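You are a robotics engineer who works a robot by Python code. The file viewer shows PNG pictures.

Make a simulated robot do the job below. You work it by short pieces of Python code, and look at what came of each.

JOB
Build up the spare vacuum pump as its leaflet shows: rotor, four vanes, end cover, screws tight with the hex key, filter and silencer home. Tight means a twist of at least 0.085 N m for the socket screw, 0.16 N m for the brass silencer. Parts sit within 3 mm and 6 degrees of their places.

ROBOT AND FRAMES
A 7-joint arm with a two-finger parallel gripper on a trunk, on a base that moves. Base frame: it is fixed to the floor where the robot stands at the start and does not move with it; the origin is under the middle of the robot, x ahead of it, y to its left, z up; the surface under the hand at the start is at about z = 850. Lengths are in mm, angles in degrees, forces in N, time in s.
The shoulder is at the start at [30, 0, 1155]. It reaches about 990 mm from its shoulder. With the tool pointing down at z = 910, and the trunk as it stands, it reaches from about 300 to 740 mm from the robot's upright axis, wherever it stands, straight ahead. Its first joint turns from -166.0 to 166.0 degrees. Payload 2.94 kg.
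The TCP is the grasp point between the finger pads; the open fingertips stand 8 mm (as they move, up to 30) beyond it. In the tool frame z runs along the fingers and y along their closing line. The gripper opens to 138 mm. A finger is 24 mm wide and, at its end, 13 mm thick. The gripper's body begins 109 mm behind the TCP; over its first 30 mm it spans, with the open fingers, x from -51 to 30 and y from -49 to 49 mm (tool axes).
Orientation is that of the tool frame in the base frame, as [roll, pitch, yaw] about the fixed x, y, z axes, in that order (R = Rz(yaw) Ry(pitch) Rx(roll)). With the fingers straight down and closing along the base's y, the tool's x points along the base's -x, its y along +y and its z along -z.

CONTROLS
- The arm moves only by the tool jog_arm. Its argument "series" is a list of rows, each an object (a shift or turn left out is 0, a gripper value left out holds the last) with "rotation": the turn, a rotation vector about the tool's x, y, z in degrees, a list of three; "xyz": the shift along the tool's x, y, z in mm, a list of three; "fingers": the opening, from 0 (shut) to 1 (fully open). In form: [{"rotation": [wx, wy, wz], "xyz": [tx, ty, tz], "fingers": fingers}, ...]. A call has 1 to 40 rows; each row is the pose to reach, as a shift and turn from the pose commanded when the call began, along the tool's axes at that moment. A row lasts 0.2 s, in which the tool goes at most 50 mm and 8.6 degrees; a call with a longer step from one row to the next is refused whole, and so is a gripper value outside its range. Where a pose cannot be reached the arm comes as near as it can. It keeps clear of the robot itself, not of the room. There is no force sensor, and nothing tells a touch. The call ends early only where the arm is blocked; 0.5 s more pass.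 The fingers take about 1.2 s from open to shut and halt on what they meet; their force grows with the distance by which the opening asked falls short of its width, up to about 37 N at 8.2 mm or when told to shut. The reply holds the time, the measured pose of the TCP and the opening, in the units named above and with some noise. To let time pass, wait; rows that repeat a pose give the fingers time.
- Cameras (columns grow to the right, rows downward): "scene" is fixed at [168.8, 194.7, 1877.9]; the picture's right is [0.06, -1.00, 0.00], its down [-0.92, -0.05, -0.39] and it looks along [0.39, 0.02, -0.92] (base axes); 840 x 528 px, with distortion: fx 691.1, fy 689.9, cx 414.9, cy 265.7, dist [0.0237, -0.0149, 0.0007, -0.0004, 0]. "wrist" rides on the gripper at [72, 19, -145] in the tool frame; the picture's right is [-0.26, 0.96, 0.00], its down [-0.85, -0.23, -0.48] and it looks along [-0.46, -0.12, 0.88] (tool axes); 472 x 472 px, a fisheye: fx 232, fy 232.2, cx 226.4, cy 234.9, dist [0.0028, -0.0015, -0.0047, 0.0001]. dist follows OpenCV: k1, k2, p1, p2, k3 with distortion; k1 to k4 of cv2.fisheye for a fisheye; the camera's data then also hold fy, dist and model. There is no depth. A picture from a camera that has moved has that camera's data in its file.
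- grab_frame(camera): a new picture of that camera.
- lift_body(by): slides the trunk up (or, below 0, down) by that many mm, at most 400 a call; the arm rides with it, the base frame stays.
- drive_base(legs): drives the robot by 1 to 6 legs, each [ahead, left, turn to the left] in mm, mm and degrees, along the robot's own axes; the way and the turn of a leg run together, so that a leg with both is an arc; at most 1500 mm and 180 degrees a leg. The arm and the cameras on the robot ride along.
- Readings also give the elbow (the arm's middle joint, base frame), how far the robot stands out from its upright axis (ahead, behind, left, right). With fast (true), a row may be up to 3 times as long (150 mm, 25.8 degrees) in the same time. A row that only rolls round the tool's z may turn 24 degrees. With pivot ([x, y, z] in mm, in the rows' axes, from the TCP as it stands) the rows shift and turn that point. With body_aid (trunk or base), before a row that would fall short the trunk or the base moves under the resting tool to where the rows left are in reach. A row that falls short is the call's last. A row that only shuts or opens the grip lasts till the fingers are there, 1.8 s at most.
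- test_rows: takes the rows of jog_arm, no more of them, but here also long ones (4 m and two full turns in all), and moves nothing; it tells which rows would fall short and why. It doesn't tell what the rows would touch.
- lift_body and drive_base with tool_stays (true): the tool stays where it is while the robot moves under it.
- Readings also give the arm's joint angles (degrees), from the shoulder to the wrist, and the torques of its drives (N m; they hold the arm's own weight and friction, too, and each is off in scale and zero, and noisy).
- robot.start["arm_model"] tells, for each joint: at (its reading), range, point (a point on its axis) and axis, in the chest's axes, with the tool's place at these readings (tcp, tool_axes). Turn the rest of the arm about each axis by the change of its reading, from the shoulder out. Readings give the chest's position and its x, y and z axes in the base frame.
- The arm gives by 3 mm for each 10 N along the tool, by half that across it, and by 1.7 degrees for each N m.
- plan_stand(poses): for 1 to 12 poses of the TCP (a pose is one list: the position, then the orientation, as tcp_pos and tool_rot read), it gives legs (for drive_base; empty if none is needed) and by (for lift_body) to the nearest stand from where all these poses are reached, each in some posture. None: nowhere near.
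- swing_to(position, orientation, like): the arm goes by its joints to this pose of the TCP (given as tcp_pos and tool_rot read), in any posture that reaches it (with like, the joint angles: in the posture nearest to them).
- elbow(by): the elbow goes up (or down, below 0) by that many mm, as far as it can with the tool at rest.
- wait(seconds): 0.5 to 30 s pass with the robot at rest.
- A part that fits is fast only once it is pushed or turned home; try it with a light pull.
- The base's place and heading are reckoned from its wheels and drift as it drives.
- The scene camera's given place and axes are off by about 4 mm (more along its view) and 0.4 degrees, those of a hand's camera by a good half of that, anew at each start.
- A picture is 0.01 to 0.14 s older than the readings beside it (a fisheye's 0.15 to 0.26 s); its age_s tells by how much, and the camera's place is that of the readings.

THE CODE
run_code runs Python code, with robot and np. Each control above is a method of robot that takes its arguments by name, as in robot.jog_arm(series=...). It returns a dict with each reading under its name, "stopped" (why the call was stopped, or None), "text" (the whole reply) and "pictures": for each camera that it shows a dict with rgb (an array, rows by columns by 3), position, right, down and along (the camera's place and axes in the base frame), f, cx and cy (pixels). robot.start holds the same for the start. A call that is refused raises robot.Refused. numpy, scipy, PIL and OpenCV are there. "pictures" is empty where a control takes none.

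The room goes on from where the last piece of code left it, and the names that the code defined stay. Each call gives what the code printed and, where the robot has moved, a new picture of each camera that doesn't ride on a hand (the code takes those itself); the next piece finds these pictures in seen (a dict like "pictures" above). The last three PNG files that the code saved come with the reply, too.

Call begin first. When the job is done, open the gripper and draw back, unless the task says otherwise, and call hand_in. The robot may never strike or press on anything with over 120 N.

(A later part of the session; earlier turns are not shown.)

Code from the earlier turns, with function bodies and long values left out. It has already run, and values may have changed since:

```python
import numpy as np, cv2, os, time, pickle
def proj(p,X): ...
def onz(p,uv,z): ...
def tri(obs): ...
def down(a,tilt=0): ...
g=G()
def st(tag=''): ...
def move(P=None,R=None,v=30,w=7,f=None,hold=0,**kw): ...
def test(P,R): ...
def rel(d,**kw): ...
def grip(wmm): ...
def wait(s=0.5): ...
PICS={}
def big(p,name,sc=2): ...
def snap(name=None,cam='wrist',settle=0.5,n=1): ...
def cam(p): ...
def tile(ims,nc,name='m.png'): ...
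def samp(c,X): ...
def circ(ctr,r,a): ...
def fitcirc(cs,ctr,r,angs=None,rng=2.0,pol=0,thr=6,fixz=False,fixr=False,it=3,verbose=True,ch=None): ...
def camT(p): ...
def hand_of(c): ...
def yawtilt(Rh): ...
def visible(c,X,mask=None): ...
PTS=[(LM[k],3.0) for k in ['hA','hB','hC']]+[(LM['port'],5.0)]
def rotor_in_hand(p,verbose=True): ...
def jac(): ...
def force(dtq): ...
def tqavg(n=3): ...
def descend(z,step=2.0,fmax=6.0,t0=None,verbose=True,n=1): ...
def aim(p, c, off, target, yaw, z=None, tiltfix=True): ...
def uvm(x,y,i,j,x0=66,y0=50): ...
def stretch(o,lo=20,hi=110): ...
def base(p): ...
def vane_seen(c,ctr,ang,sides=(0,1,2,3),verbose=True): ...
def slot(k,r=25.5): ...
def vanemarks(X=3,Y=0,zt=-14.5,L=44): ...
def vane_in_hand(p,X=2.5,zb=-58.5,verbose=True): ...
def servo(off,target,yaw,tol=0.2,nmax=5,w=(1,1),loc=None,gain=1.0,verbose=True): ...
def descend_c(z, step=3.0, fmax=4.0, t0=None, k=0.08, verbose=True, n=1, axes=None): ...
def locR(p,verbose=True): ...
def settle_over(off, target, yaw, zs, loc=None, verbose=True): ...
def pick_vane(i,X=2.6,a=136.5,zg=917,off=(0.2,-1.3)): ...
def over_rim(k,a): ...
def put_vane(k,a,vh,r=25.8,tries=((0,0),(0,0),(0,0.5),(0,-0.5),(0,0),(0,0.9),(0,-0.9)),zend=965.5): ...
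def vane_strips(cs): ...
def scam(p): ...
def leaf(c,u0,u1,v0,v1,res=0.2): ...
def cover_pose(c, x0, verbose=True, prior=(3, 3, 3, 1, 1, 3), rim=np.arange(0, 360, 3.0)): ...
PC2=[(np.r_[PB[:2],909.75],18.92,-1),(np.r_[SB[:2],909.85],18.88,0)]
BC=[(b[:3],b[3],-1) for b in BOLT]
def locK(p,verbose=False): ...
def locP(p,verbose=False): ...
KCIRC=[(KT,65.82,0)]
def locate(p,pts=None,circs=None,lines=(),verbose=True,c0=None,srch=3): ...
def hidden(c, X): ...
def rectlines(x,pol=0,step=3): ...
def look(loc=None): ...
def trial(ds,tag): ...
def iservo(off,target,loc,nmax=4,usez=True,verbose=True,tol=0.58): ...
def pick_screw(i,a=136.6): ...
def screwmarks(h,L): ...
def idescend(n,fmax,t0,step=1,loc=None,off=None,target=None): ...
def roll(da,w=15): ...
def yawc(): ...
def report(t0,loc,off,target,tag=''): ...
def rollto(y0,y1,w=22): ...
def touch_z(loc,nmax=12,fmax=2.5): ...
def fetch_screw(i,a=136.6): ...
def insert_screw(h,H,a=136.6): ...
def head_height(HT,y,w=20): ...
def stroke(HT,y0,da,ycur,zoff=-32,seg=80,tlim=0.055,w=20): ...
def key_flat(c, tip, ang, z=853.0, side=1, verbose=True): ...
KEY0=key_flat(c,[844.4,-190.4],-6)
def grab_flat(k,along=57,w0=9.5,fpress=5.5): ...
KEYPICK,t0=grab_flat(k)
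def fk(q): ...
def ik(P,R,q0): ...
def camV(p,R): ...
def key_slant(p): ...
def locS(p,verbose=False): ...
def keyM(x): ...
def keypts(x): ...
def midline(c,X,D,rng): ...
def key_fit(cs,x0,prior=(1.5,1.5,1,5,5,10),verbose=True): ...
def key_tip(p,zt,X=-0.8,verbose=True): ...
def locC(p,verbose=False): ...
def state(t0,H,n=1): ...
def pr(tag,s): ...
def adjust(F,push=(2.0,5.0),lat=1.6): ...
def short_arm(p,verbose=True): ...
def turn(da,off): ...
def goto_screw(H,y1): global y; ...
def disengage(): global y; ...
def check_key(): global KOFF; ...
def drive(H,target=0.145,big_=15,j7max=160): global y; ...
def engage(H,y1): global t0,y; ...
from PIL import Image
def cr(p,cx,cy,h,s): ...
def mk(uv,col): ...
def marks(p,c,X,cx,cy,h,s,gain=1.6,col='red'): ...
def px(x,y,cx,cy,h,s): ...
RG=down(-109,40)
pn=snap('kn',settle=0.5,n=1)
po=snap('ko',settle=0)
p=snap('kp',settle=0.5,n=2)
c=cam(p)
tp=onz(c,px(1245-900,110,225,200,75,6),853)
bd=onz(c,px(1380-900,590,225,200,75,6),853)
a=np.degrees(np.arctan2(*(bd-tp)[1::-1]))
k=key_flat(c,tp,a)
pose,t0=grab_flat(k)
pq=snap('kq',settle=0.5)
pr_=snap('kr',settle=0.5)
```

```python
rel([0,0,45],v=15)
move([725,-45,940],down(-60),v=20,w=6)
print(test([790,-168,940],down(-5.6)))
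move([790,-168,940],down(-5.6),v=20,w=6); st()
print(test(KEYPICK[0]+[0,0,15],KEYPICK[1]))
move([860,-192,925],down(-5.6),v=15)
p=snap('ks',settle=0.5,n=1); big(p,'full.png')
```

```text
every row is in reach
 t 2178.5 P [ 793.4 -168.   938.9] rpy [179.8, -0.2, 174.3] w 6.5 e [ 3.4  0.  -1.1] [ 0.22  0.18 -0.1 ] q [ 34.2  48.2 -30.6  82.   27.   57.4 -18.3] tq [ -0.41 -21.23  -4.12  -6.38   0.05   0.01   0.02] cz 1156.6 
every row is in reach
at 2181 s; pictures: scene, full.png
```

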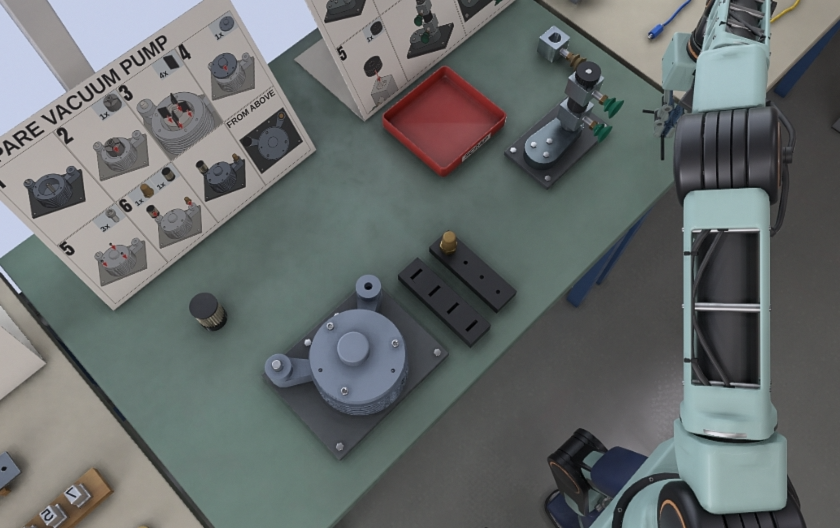

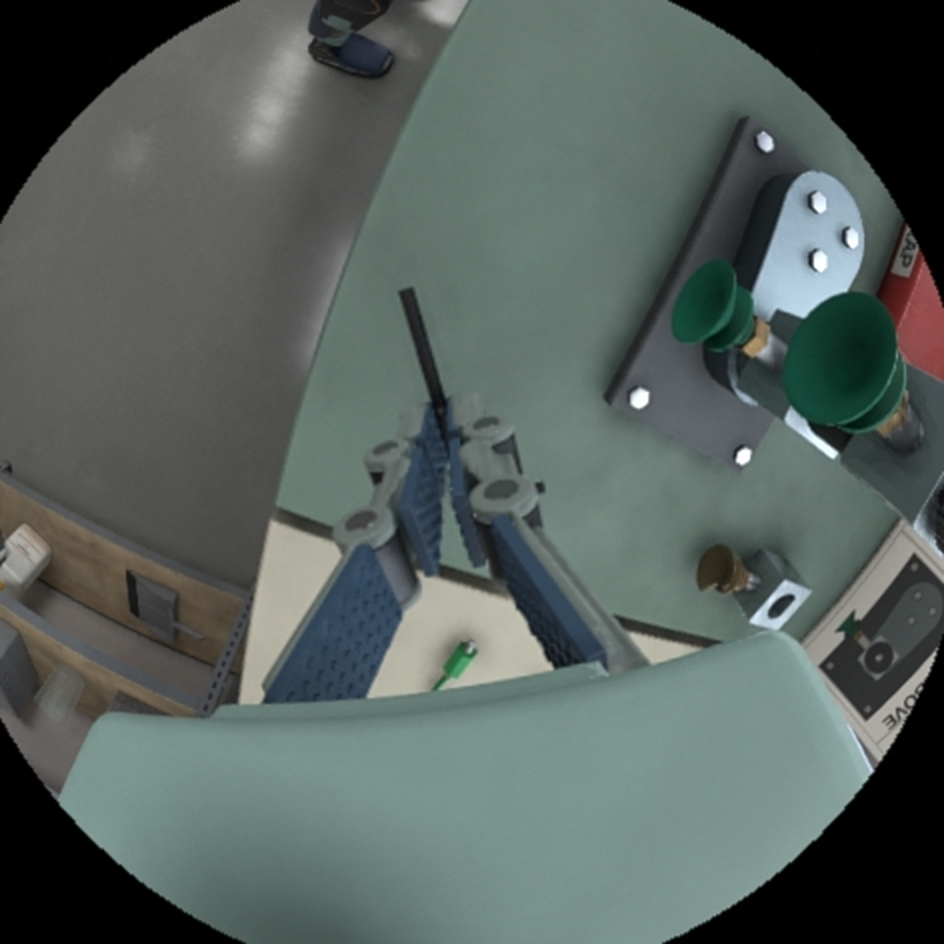

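```python
move([897,-196,900],down(-6),v=15); move([897,-196,886],down(-6),v=8); wait(0.5); t0=tqavg(2)
idescend(11,1.8,t0); st()
grip(10); grip(18); wait(0.5)
rel([0,0,25],v=8); move([880,-194,935],down(-6),v=15)
p=snap('kt',settle=0.5,n=2); k=key_flat(cam(p),KEY0[:2],KEY0[2]); print(KEY0)
move([790,-168,960],down(-6),v=25); move([700,-30,1030],down(30),v=30); st()
big(p,'full.png')
```

```text
z 885.0 F [-0.08  0.02  0.22] 
  z 884.0 F [ 0.02 -0.08 -0.22] 
  z 883.0 F [-0.05 -0.09 -0.24] 
  z 882.0 F [-0.01 -0.08  0.14] 
  z 881.0 F [-0.02 -0.06  0.1 ] 
  z 880.0 F [-0.06 -0.04  0.14] 
  z 879.0 F [ 0.4  -0.22  1.39] 
  z 878.0 F [ 0.67 -0.12  2.95] 
 t 2192.5 P [ 900.6 -194.6  877.9] rpy [179.8, -0.1, 174.2] w 6.5 e [ 3.6  1.4 -0.1] [0.21 0.08 0.2 ] q [ 45.4  72.2 -27.6  41.7  28.1  70.7 -11.5] tq [ -0.09 -23.19  -2.85  -6.09  -0.01   0.2    0.  ] cz 1156.6 
key [ 844.28 -188.24   -6.06] width 5.40 n 19
[ 844.12 -190.23   -6.18]
 t 2202.4 P [ 703.4  -30.6 1027.7] rpy [-179.8, -0.1, -150.2] w 17.6 e [ 3.4 -0.6 -2.3] [-0.22 -0.01 -0.2 ] q [ 18.1  26.6 -26.   99.5  13.2  57.  -31.6] tq [ -0.35 -15.89  -2.35  -6.98   0.03   0.13   0.02] cz 1155.0
at 2202 s; pictures: scene, full.png
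```

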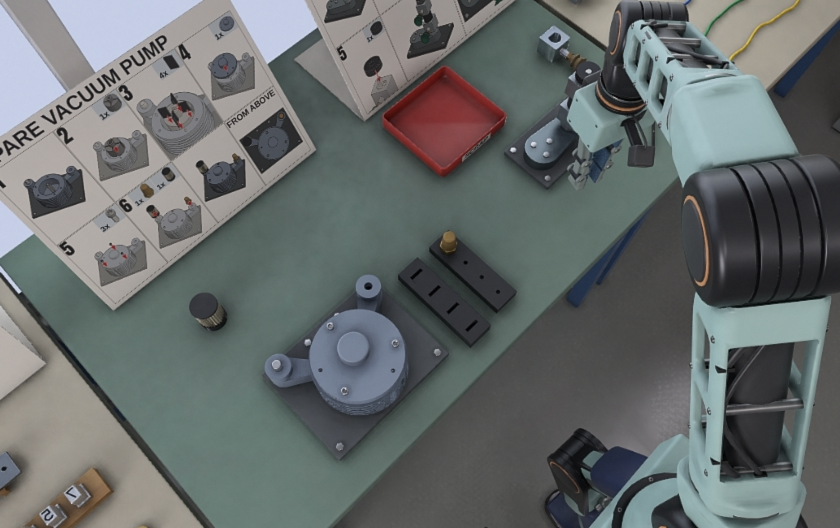

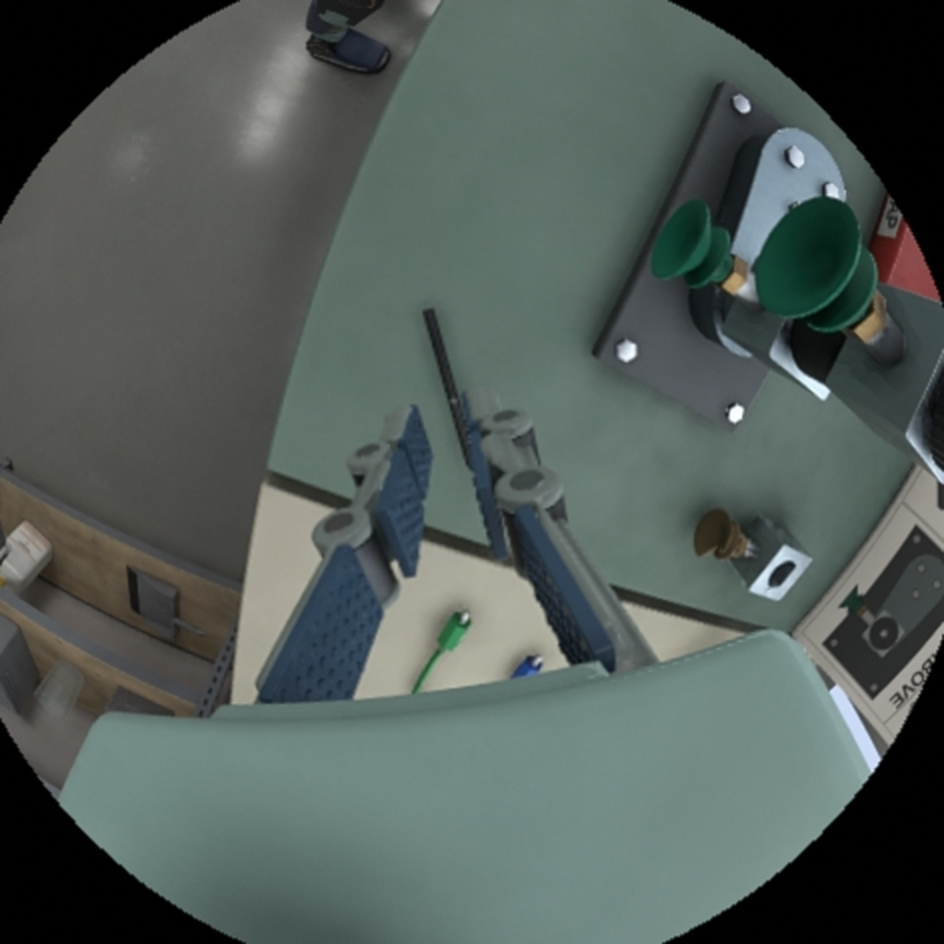

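```python
grip(70)
move([600,200,1040],down(50),v=35)
for P_ in ([500,470,1000],[512,520,1000],[512,520,960],[512,520,900]): print(P_,test(P_,down(60)))
move([500,460,1010],down(60),v=30); st()
f0=snap('f0',settle=0.5,n=3); big(f0,'full.png')
```

```text
[500, 470, 1000] every row is in reach
[512, 520, 1000] every row is in reach
[512, 520, 960] every row is in reach
[512, 520, 900] every row is in reach
 t 2208.8 P [ 502.6  461.1 1007.9] rpy [179.7, -0.2, -119.9] w 69.5 e [ 2.6  1.1 -2.1] [-0.02  0.36  0.1 ] q [-21.   49.   -9.8  61.1   8.1  70.7  -1.1] tq [ -0.07 -23.02  -1.26  -7.62   0.12  -0.05  -0.05] cz 1154.9
at 2210 s; pictures: scene, full.png
```

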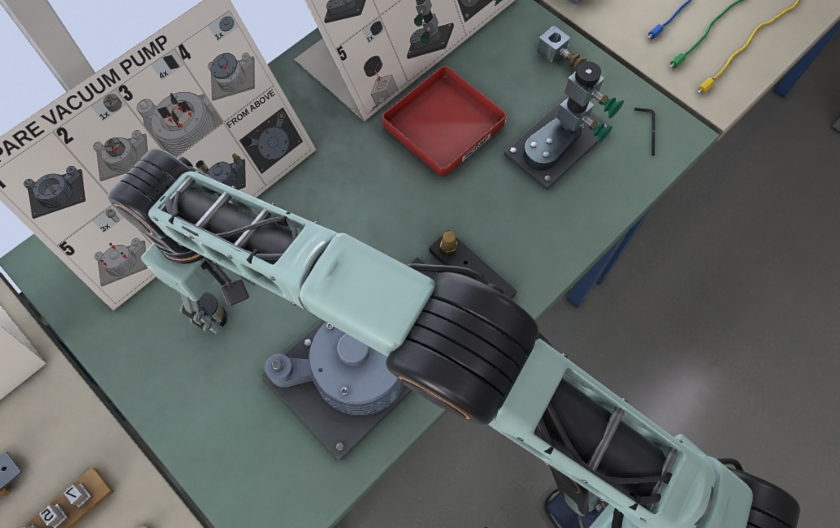

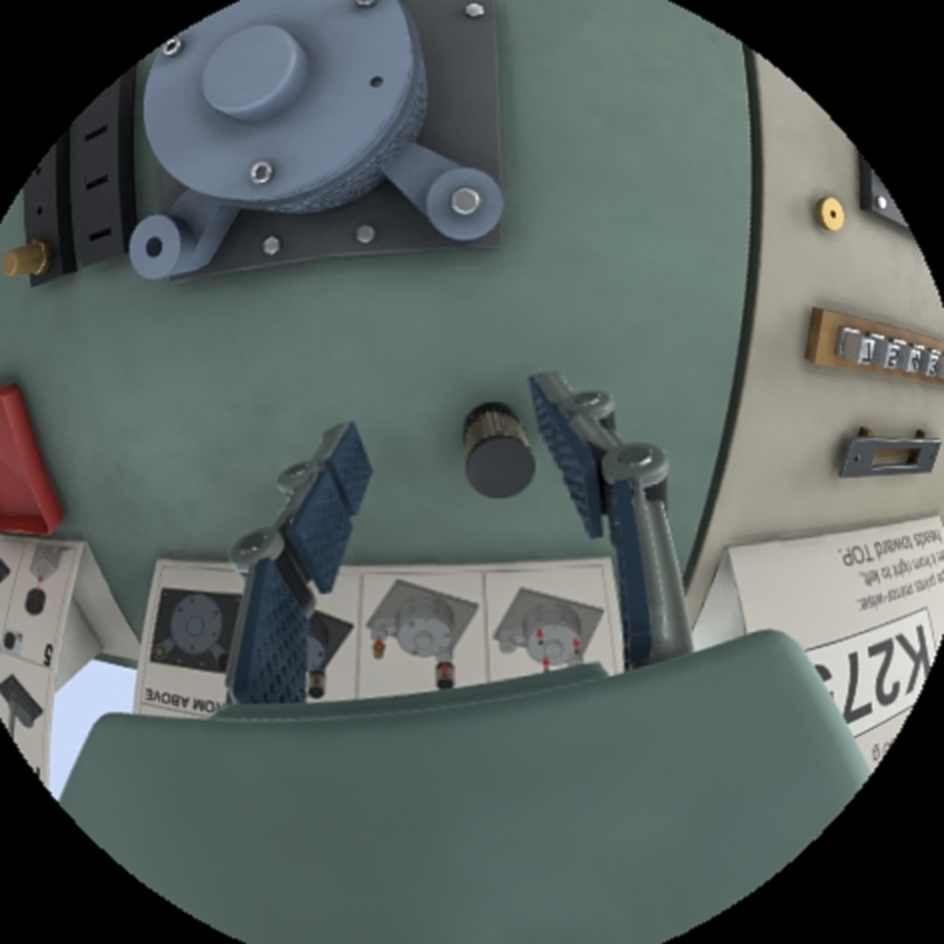

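```python
move([470,480,1000],down(20),v=25); f1=snap('f1',settle=0.5,n=3)
move([530,480,990],down(100),v=25); f2=snap('f2',settle=0.5,n=3)
move([500,480,985],down(60),v=25); f3=snap('f3',settle=0.5,n=3)
CF=[]
for p in (f0,f1,f2,f3):
    c0=cam(p)
    try: c=locC(p,True)
    except Exception as e: print(e); c=c0
    CF.append(c)
tile([np.array(Image.fromarray(p['rgb']).resize((620,620),Image.BICUBIC)) for p in (f1,f2,f3)],3)
s0=scam(robot.start['pictures']['scene']) 
im=seen['scene']['rgb']
Image.fromarray(PICS['f0']['rgb'][275:355,100:320][::-1,::-1]).resize((220*8,80*8),Image.BICUBIC).save('c.png')
print(onz(CF[0],(249.5,233),905))
```

```text
locate: holes 1 edge 171 res 0.49 dy [-0.16 -2.05  0.69  0.05 -0.09 -0.08] P-Pc [ 2.9  -0.62 -0.78] yaw,tilt 60.04542569610671 [ 0.27 -0.19]
locate: holes 1 edge 189 res 0.73 dy [-0.08 -0.62  0.9   0.13  0.03 -0.03] P-Pc [ 2.37 -0.86  0.65] yaw,tilt 20.204290983129823 [ 0.19 -0.29]
locate: holes 0 edge 131 res 0.37 dy [ 0.36 -0.53  0.38 -0.04  0.02 -0.05] P-Pc [ 2.89 -1.02 -0.28] yaw,tilt 99.9534842060873 [0.29 0.18]
locate: holes 1 edge 153 res 0.38 dy [ 1.09 -1.37 -0.43 -0.04 -0.12  0.03] P-Pc [ 2.08 -1.52 -0.8 ] yaw,tilt 59.973356480177536 [ 0.04 -0.  ]
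[522.26 522.54 905.  ]
at 2223 s; pictures: scene, m.png, c.png
```

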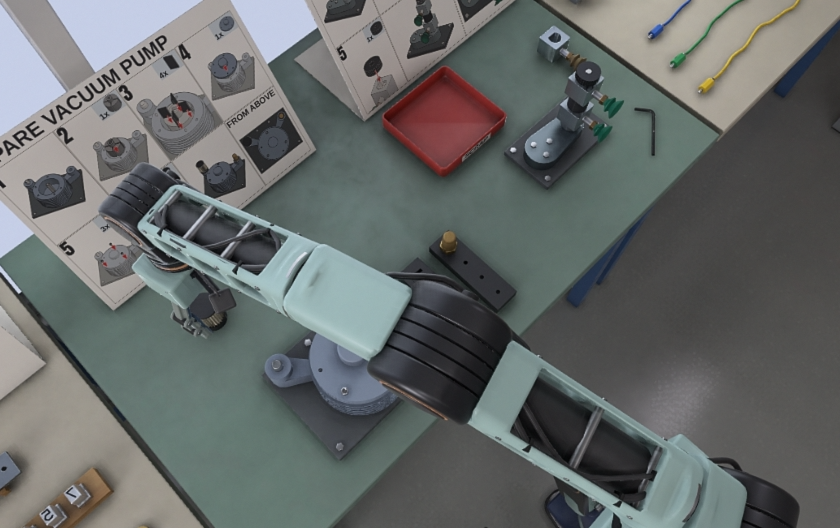

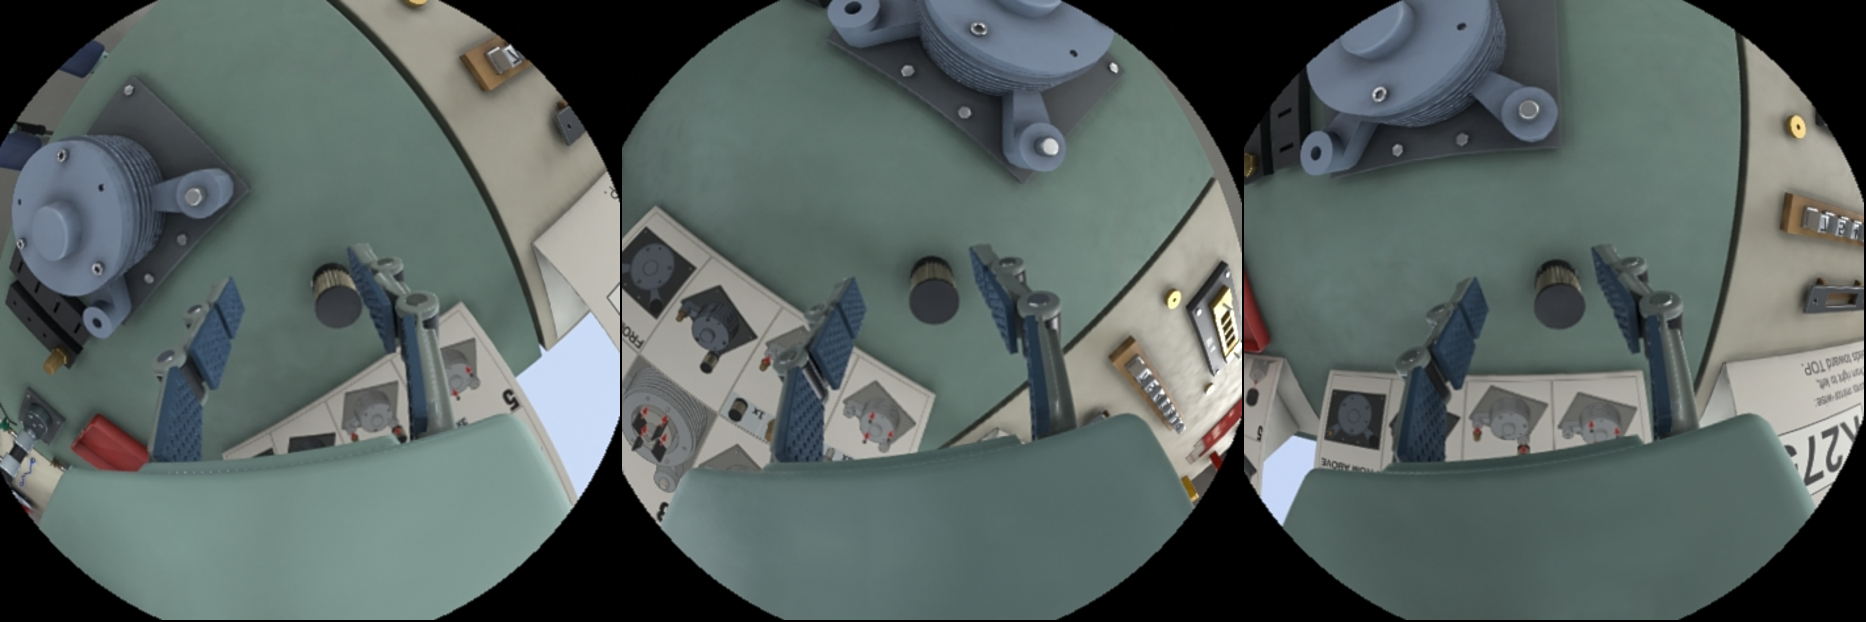

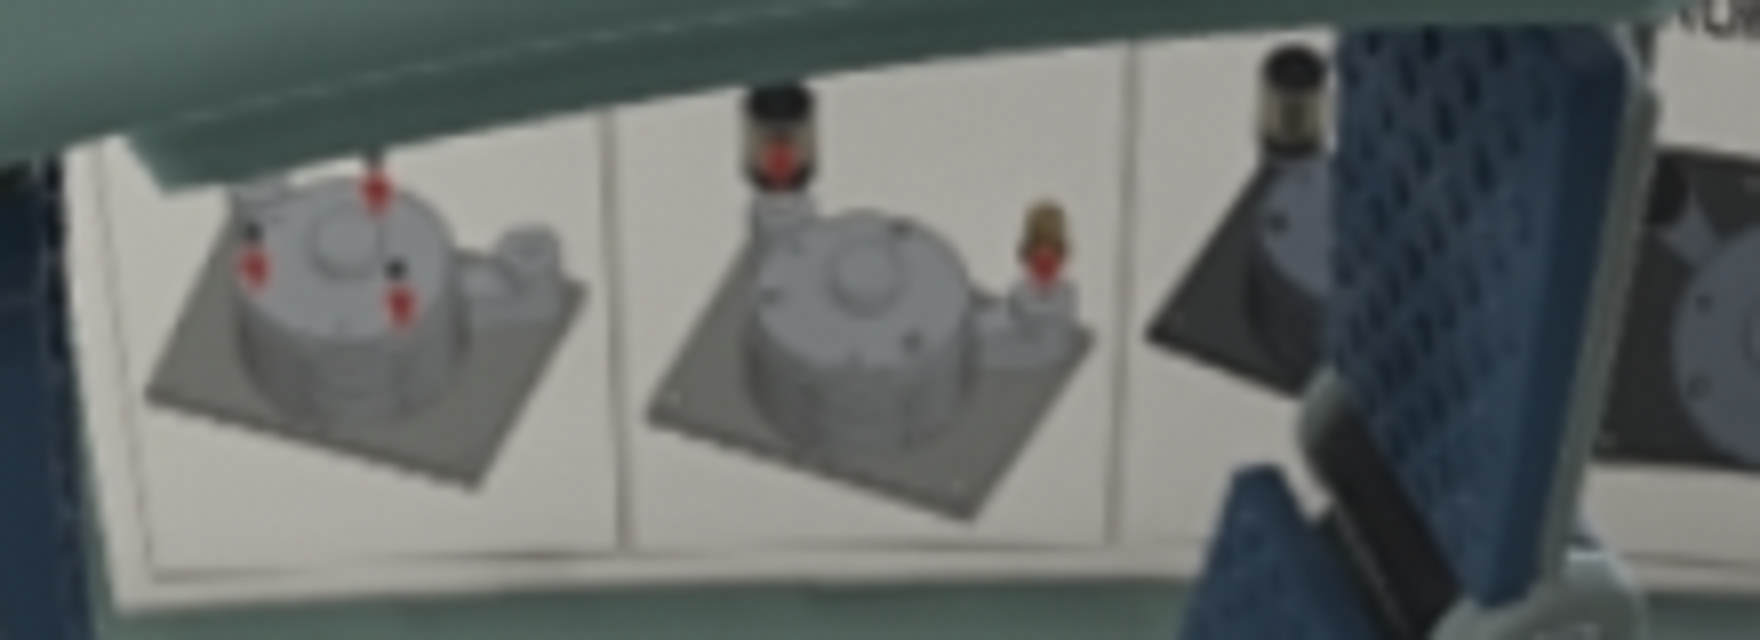

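```python
sc_=472/620
r=tri([(CF[0],(249.3,233)),(CF[1],(338*sc_-.1,304*sc_-.1)),(CF[2],((934-622)*sc_-.1,300*sc_-.1)),(CF[3],((1560-1244)*sc_-.1,304*sc_-.1))]); print(r)
FT=fitcirc(CF,r[0],18.5,rng=2.5); print(FT)
r2=tri([(CF[0],(232.5,100)),(CF[1],(194*sc_-.1,197*sc_-.1)),(CF[2],((1049-622)*sc_-.1,147*sc_-.1)),(CF[3],((1528-1244)*sc_-.1,109*sc_-.1))]); print(r2)
ST=fitcirc(CF,r2[0],6,rng=2.0); print(ST)
ims=[]
for p,c in zip((f0,f1,f2,f3),CF):
    uv=np.ravel(proj(c,r[0]-[0,0,20])).round().astype(int); ims.append(marks(p,c,[r[0]],uv[0],uv[1],33,7))
for p,c in zip((f0,f1,f2,f3),CF):
    uv=np.ravel(proj(c,r2[0])).round().astype(int); ims.append(marks(p,c,[r2[0]],uv[0],uv[1],33,7,gain=1.2))
tile(ims,4)
```

```text
(array([521.72, 523.01, 902.6 ]), [[0.6, -1.0], [0.1, 0.3], [-0.2, -0.2], [-0.3, 0.8]])
circle [521.77 522.29 907.16  21.14] n 360 med 0.245
[521.77 522.29 907.16  21.14]
(array([432.83, 401.47, 920.89]), [[-0.1, 0.4], [-0.5, -0.4], [0.1, -0.5], [0.5, 0.7]])
circle [432.71 401.14 921.77   6.31] n 360 med 0.157
[432.71 401.14 921.77   6.31]
at 2223 s; pictures: m.png
```

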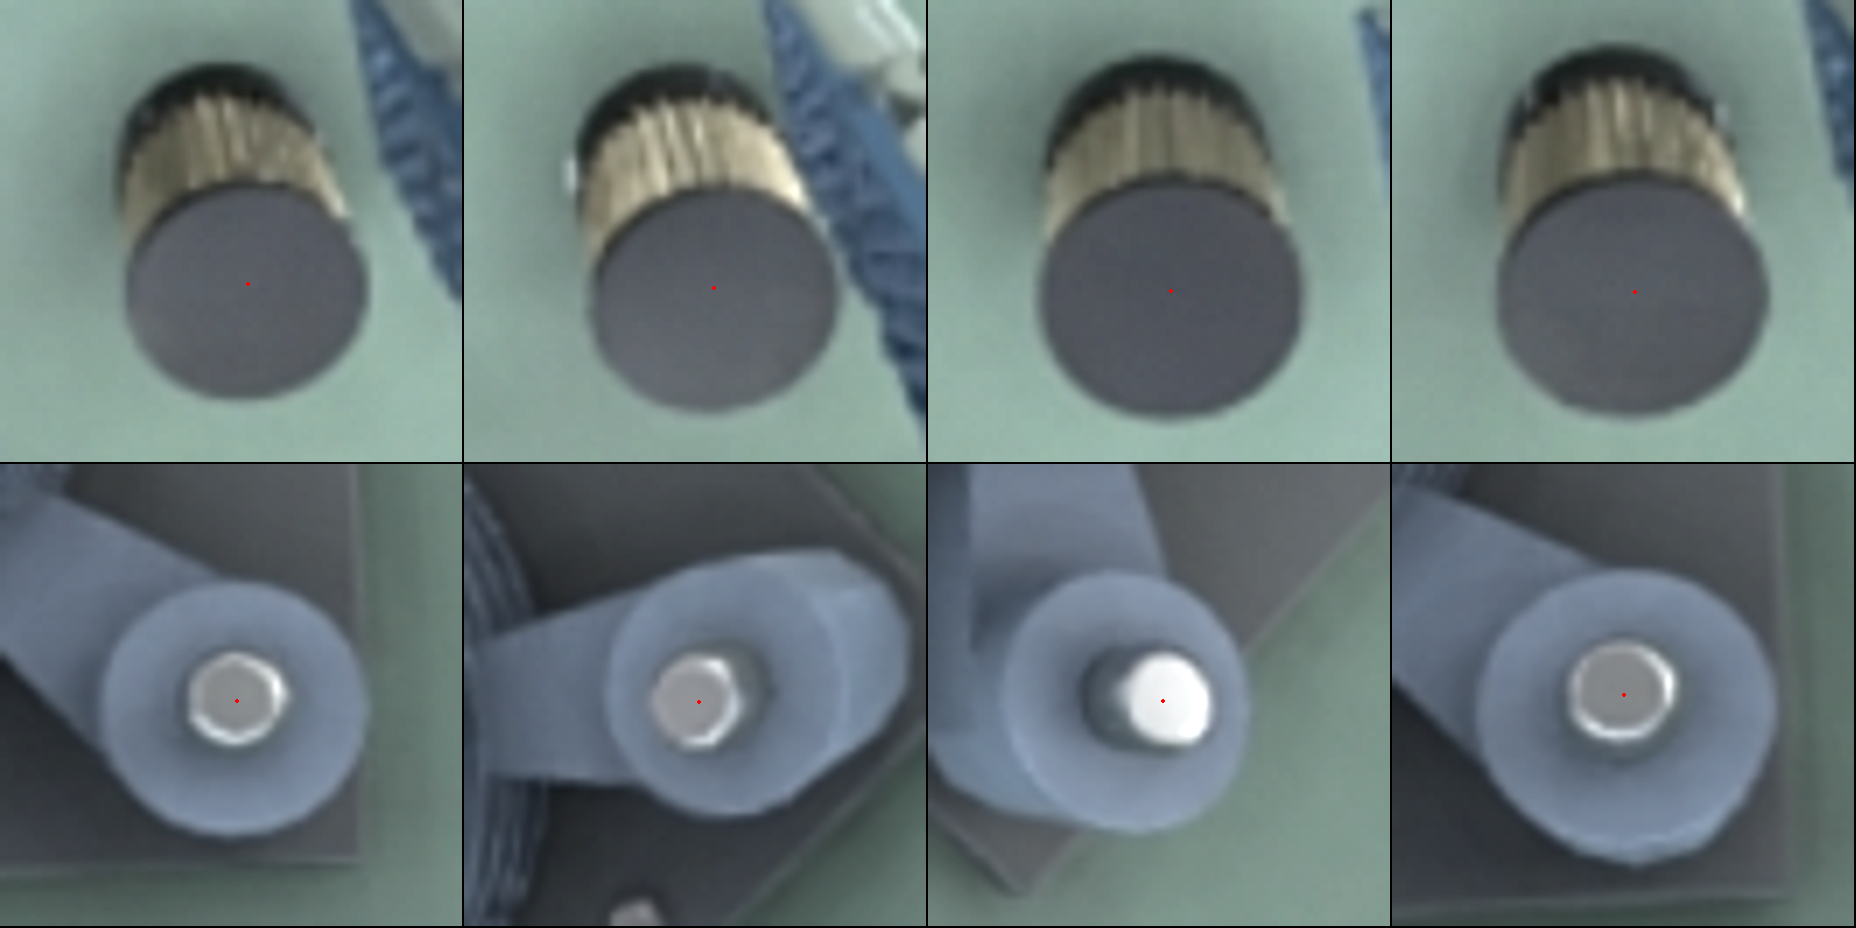

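```python
for z in (902,904,906,908):
    print(fitcirc(CF,[521.8,522.3,z],21,rng=1.5,fixz=True))
grip(66)
a=96
print(test([519,523,950],down(a)),test([519,523,896],down(a)))
move([519,523,960],down(a),v=20); st()
p=snap('f4',settle=0.5,n=3); c=locC(p,True); P,Rh=hand_of(c)
ft=fitcirc(CF+[c],FT[:3],21,rng=1.5); print(ft, Rh.T@(ft[:3]-P))
big(p,'full.png')
```

```text
circle [522.99 524.42 902.    21.84] n 360 med 0.45
[522.99 524.42 902.    21.84]
circle [522.57 523.34 904.    21.38] n 360 med 0.435
[522.57 523.34 904.    21.38]
circle [522.03 522.62 906.    21.13] n 360 med 0.356
[522.03 522.62 906.    21.13]
circle [521.59 521.92 908.    21.09] n 360 med 0.345
[521.59 521.92 908.    21.09]
every row is in reach every row is in reach
 t 2225.7 P [520.8 522.9 959.3] rpy [179.7, 0.0, -83.9] w 65.5 e [ 1.8 -0.1 -0.7] [-0.03  0.3   0.1 ] q [-17.8  68.7  -3.1  30.5   3.2  81.1 -32.8] tq [ -0.21 -25.22  -0.57  -8.25   0.05   0.14   0.01] cz 1154.8 
locate: holes 0 edge 57 res 0.37 dy [ 1.97 -1.07  1.32 -0.01 -0.    0.02] P-Pc [ 2.78 -0.71  1.22] yaw,tilt 96.00674910147394 [0.29 0.  ]
circle [521.89 522.65 906.95  21.12] n 450 med 0.325
[521.89 522.65 906.95  21.12] [  0.32  -0.42 -54.26]
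at 2227 s; pictures: scene, full.png
```

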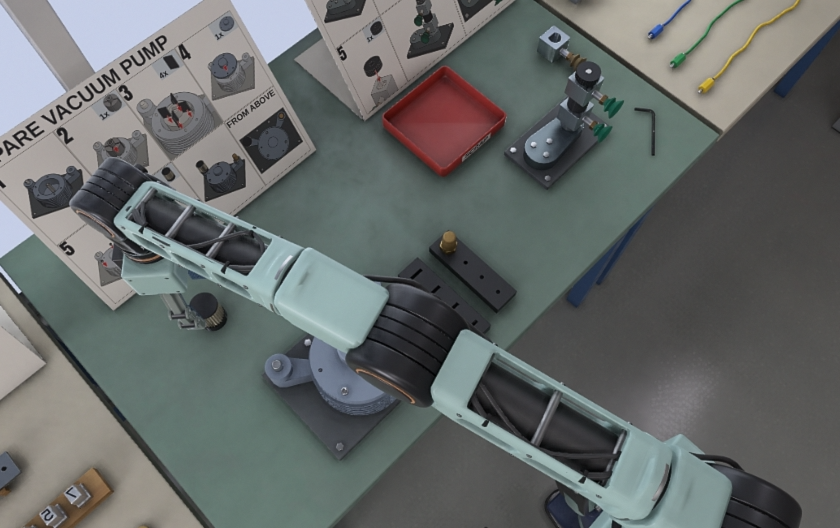

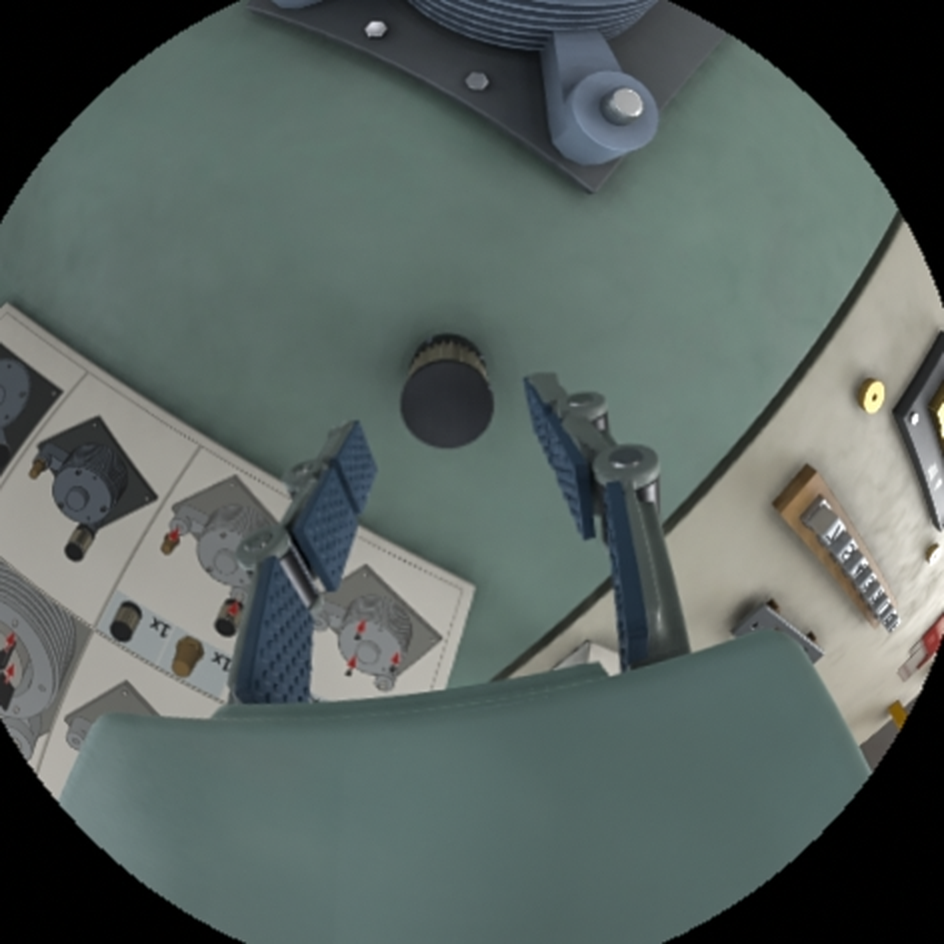

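```python
grip(58)
move([519,523,940],down(a),v=10)
p=snap('f5',settle=0.5,n=1); c=camT(p); ft=fitcirc([c],[0,0,-33],21.1,rng=2.5,fixr=True); print(ft)
assert np.hypot(*ft[:2])<3
t0=tqavg(2)
move([519,523,920],down(a),v=8); print(force(tqavg(1)-t0))
move([519,523,902],down(a),v=8); print(force(tqavg(1)-t0)); st()
p=snap('f6',settle=0.5,n=2); c=camT(p); ft=fitcirc([c],[0,0,4],21.1,rng=2.5,fixr=True); print(ft)
Image.fromarray(np.clip(cr(p,225,220,80,6)*1.5,0,255).astype(np.uint8)).save('c.png')
```

```text
circle [  0.46  -0.3  -33.81  21.1 ] n 90 med 0.158
[  0.46  -0.3  -33.81  21.1 ]
[ 0.1  -0.02 -0.01]
[ 0.05  0.03 -0.25]
 t 2234.0 P [521.5 523.1 901.4] rpy [179.7, 0.1, -84.0] w 57.7 e [ 2.5  0.1 -0.6] [0.07 0.31 0.  ] q [-17.9  71.7  -2.9  34.1   3.1  74.5 -32.7] tq [ -0.29 -26.32  -0.6   -7.92   0.02   0.03  -0.03] cz 1154.8 
circle [-0.33 -0.33  6.2  21.1 ] n 88 med 0.175
[-0.33 -0.33  6.2  21.1 ]
at 2235 s; pictures: scene, c.png
```

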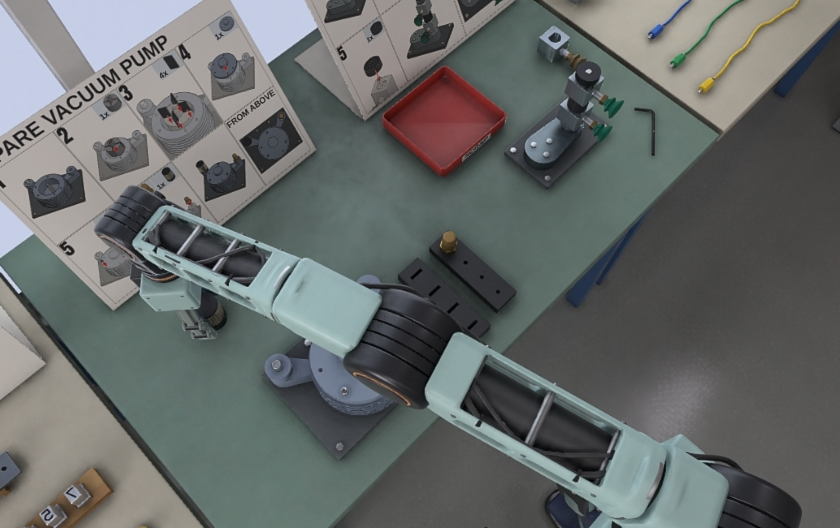

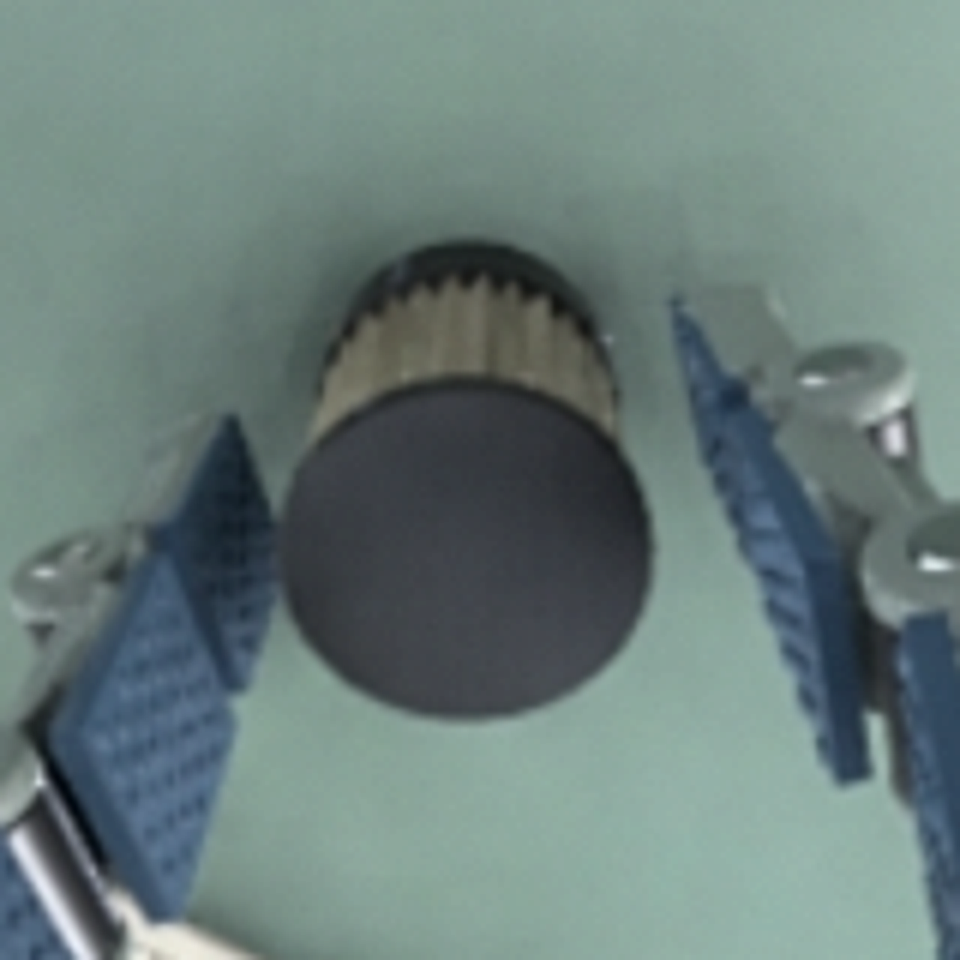

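```python
grip(46); grip(36); wait(0.5); print(g.w,force(tqavg(1)-t0))
pa=snap('f7',settle=0.5,n=2)
rel([0,0,20],v=8); print(g.w,force(tqavg(1)-t0))
pb=snap('f8',settle=0.5,n=3)
for p in (PICS['f6'],pa,pb):
    c=camT(p); ft=fitcirc([c],[0,0,5],21.1,rng=2.0,fixr=True)
    fb=fitcirc([c],[0,0,-51],21.1,angs=np.arange(125,236,4.),rng=2.0,fixr=True,fixz=True,pol=1)
X=[fb[:3]+21.1*np.array([np.cos(t),np.sin(t),0]) for t in np.radians(np.arange(0,360,10))]+[ft[:3]+21.1*np.array([np.cos(t),np.sin(t),0]) for t in np.radians(np.arange(0,360,10))]
Image.fromarray(marks(pb,c,X,225,220,70,7,gain=1.5)).save('c.png')
```

```text
40.0 [-0.12 -0.05  0.61]
40.0 [-0.01 -0.11 -0.19]
circle [-0.34 -0.33  6.22 21.1 ] n 88 med 0.198
circle [  0.2   -0.67 -51.    21.1 ] n 28 med 0.103
circle [-0.43  0.09  6.3  21.1 ] n 87 med 0.16
circle [  0.17   0.02 -51.    21.1 ] n 28 med 0.148
circle [-0.49  0.17  6.42 21.1 ] n 89 med 0.166
circle [  0.18   0.12 -51.    21.1 ] n 28 med 0.174
at 2242 s; pictures: scene, c.png
```

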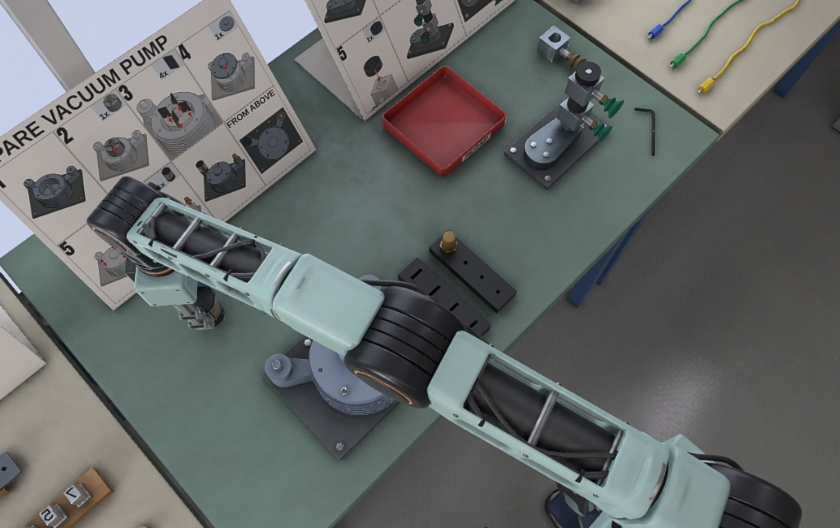

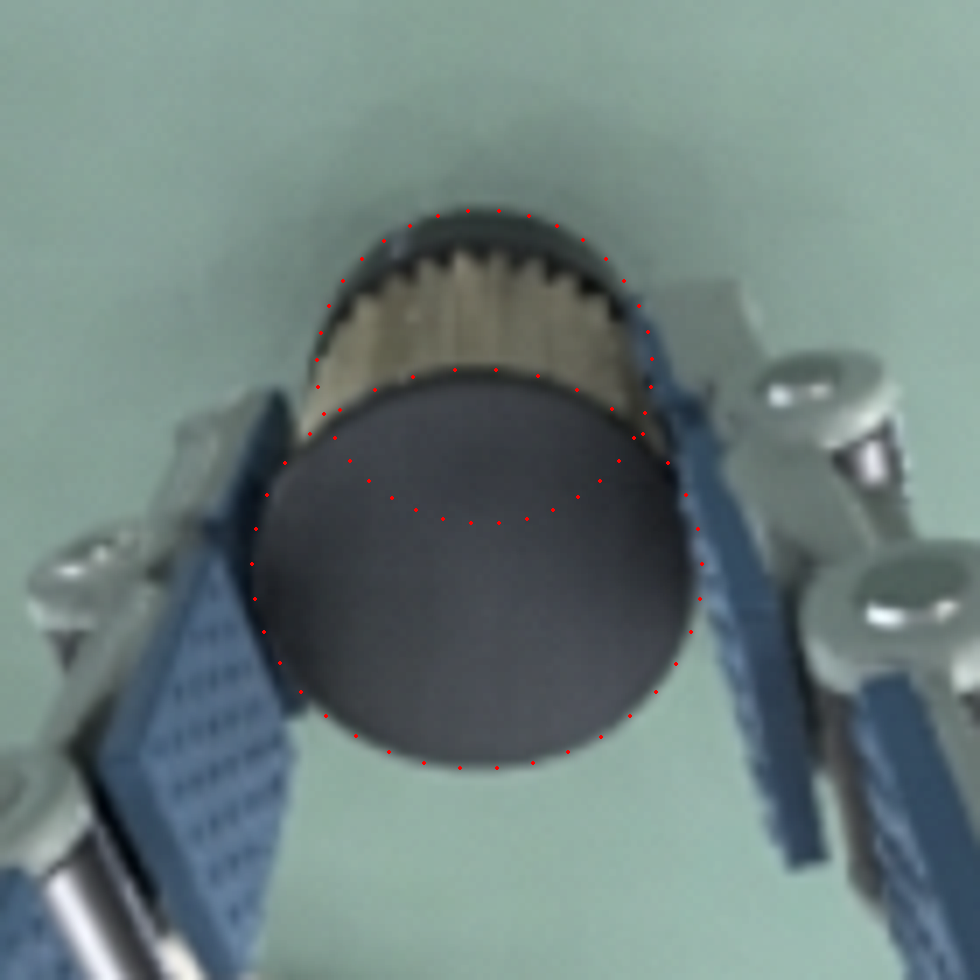

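```python
print(PTS); print([ (np.round(b[0],2),b[1]) for b in BC]); print([(np.round(b[0],2),b[1]) for b in PC2])
FOFF=np.array([0.15,0.1,-51.5])
move([510,505,1000],down(a),v=20)
move([431,403,1000],down(a),v=20); st()
p=snap('f9',settle=0.5,n=2); big(p,'full.png')
```

```text
[(array([461.02, 234.23, 934.58]), 3.0), (array([392.13, 299.32, 934.54]), 3.0), (array([482.96, 326.51, 934.54]), 3.0), (array([560.1 , 280.82, 909.77]), 5.0)]
[(array([331.2 , 309.54, 865.17]), np.float64(5.113033537521347)), (array([483.11, 370.32, 865.54]), np.float64(5.0687221016034645)), (array([474.74, 174.32, 865.13]), np.float64(5.164910417761274)), (array([526.69, 329.38, 865.78]), np.float64(5.0955477081119005))]
[(array([560.18, 280.84, 909.75]), 18.92), (array([433.05, 401.42, 909.85]), 18.88)]
 t 2246.0 P [432.6 402.6 999.7] rpy [179.8, 0.0, -84.0] w 40.0 e [ 1.6 -0.4 -0.3] [-0.02  0.2   0.  ] q [-22.9  35.7  -4.5  86.4   3.5  58.2 -31.4] tq [ -0.39 -18.85  -0.82  -7.83   0.02   0.1    0.  ] cz 1155.3
at 2247 s; pictures: scene, full.png
```

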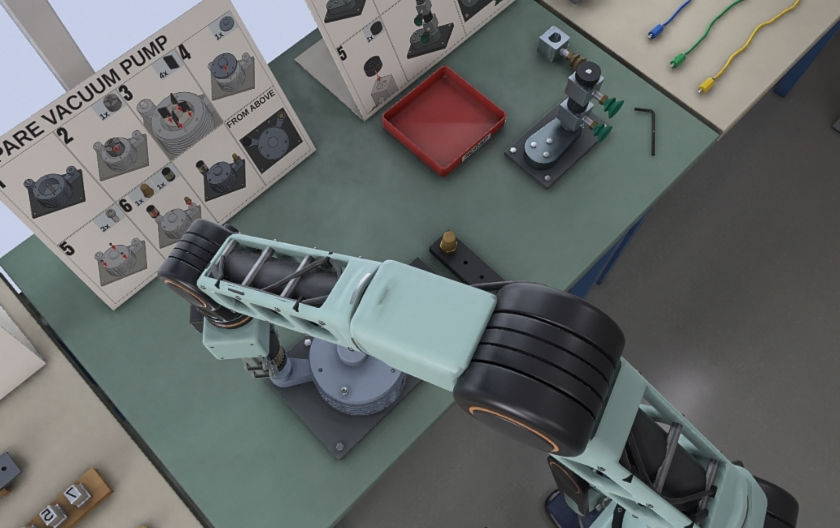

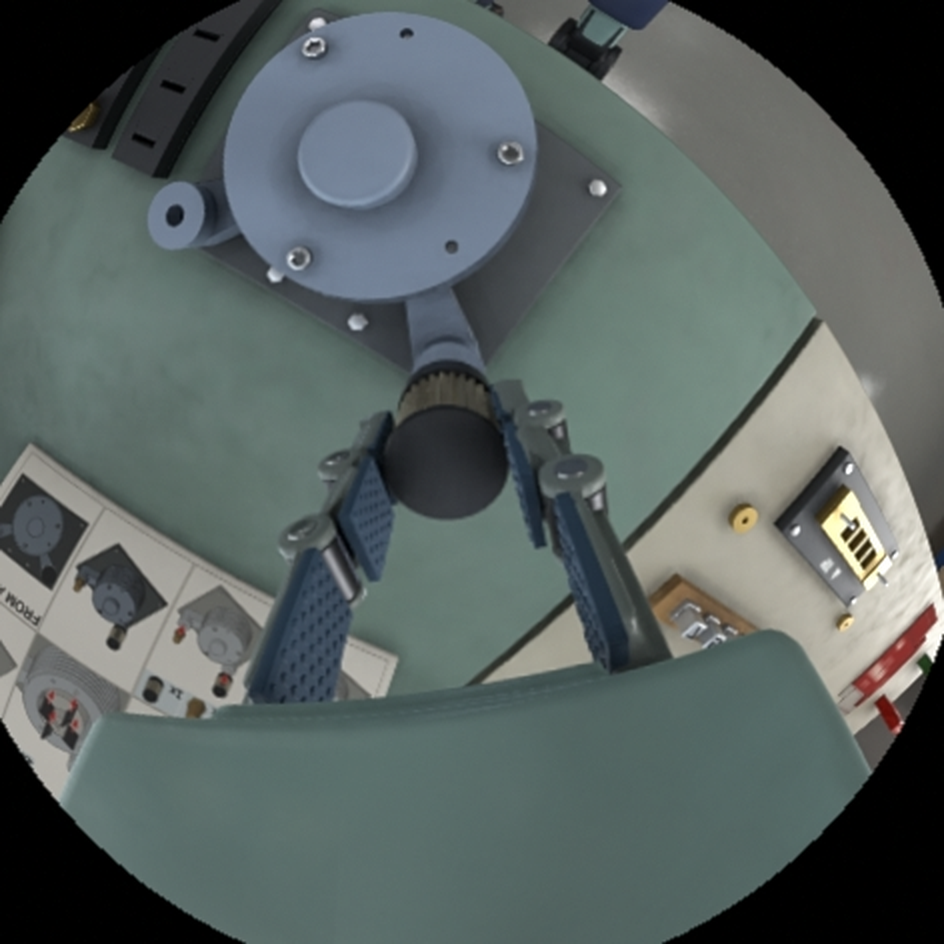

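```python
def locF(p,verbose=False): return locate(p,pts=[PTS[3]],circs=KCIRC+PC2[:1]+[BC[0],BC[1]],verbose=verbose)
SF=np.array([432.95,401.3,909.85])
c=locF(p,True); P,Rh=hand_of(c); print(P+Rh@FOFF-SF)
rel([0,0,-20],v=8)
p,c,e=iservo(FOFF,SF+[0,0,16],locF,nmax=4); t0=tqavg(3)
hit=idescend(18,5,t0,loc=locF,off=FOFF,target=SF)
```

```text
locate: holes 1 edge 208 res 0.25 dy [ 1.4  -0.14  0.26 -0.04 -0.15 -0.09] P-Pc [ 2.09 -0.2  -0.45] yaw,tilt 95.94446574064528 [0.22 0.17]
[-0.16  1.48 38.2 ]
  servo e [-0.2   0.95  2.93] yaw 95.91 tilt [0.22 0.13]
  servo e [-0.17 -0.01 -0.35] yaw 95.93 tilt [0.24 0.14]
  z 976.0 F [ 0.08 -0.07 -0.37] [-0.16 -0.03 14.28]
  z 975.0 F [ 0.03 -0.13 -0.03] [-0.19 -0.05 13.17]
  z 974.0 F [ 0.04 -0.05  0.19] [-0.13 -0.05 12.19]
  z 973.0 F [-0.8  -0.11  0.71] [-0.48 -0.05 11.41]
  z 972.0 F [-2.96 -0.49  1.94] [-0.38 -0.07 10.92]
  z 971.0 F [-2.9  -0.61  2.16] [-0.37 -0.08 10.75]
  z 970.0 F [-3.   -0.61  3.01] [-0.35 -0.02  9.91]
  z 969.0 F [-3.06 -0.93  3.87] [-0.35 -0.02  9.56]
  z 968.0 F [-3.13 -0.82  3.87] [-0.31  0.01  9.36]
  z 967.0 F [-3.22 -1.01  3.48] [-0.36 -0.01  7.72]
  z 966.0 F [-3.4  -1.36  5.26] [-0.36 -0.03  7.09]
at 2262 s; pictures: scene
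```

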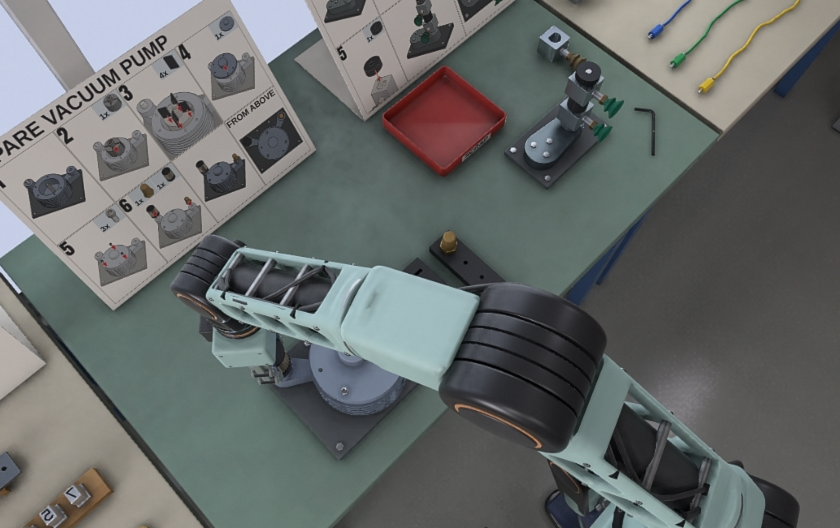

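```python
rel([-1,0,0],v=2); print(force(tqavg(2)-t0))
grip(0); print(g.w,force(tqavg(2)-t0))
def fstate():
    F=force(tqavg(1)-t0); p=snap('t',settle=0); c=locF(p); P,Rh=hand_of(c); ft=fitcirc([camT(p)],[-0.5,0.1,6.4],21.1,rng=2.0,fixr=True,verbose=False)
    top=P+Rh@ft[:3]; print('z',g.Pc[2],'F',F,'in hand',ft[:3],'bottom',top-SF-[0,0,57.9]); return F,top[2]-SF[2]-57.9
for i in range(16):
    rel([0,0,-1],v=3); F,h=fstate()
    if F[2]>25: break
    adjust(F,push=(-99,99),lat=2.8)
```

```text
[-1.96 -1.17  4.17]
40.0 [-1.66 -1.22  3.94]
z 965.0 F [-1.82 -1.53  5.67] in hand [-0.54  0.17  6.55] bottom [-0.48 -0.73  6.98]
z 964.0 F [-0.6  -1.6   7.39] in hand [-0.62  0.16  6.65] bottom [-0.7  -0.89  6.39]
z 963.0 F [-1.86 -2.04  9.28] in hand [-0.57  0.17  6.57] bottom [-0.51 -0.8   5.96]
z 962.0 F [-2.09 -2.26 10.1 ] in hand [-0.51  0.14  6.47] bottom [-0.46 -0.74  5.27]
z 961.0 F [-2.29 -2.53 11.41] in hand [-0.55  0.09  6.49] bottom [-0.44 -0.81  5.06]
z 960.0 F [-2.25 -2.51 11.38] in hand [-0.56  0.15  6.58] bottom [-0.51 -0.82  5.19]
z 959.0 F [-2.17 -2.52 10.46] in hand [-0.47  0.11  6.43] bottom [-0.42 -0.69  2.91]
z 958.0 F [-1.93 -2.13  9.58] in hand [-0.58  0.15  6.62] bottom [-0.52 -0.88  1.98]
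z 957.0 F [-1.98 -2.29 10.32] in hand [-0.52  0.13  6.53] bottom [-0.55 -0.73  1.14]
z 956.0 F [-2.07 -2.4  11.4 ] in hand [-0.56  0.13  6.54] bottom [-0.52 -0.77  1.13]
z 955.0 F [-0.66 -2.34 13.17] in hand [-0.46  0.08  6.41] bottom [-0.57 -0.65  1.  ]
z 954.0 F [-2.29 -3.06 15.94] in hand [-0.56  0.05  6.58] bottom [-0.48 -0.78  1.26]
z 953.0 F [-2.46 -1.32 17.18] in hand [-0.44  0.1   6.48] bottom [-0.54 -0.75  1.16]
z 952.0 F [-2.38 -1.71 19.4 ] in hand [-0.47  0.01  6.53] bottom [-0.45 -0.78  1.14]
z 951.0 F [-2.73 -2.25 23.29] in hand [-0.41  0.08  6.49] bottom [-0.54 -0.74  1.08]
z 950.0 F [-2.74 -2.61 25.17] in hand [-0.36  0.05  6.47] bottom [-0.52 -0.71  1.01]
at 2280 s; pictures: scene
```

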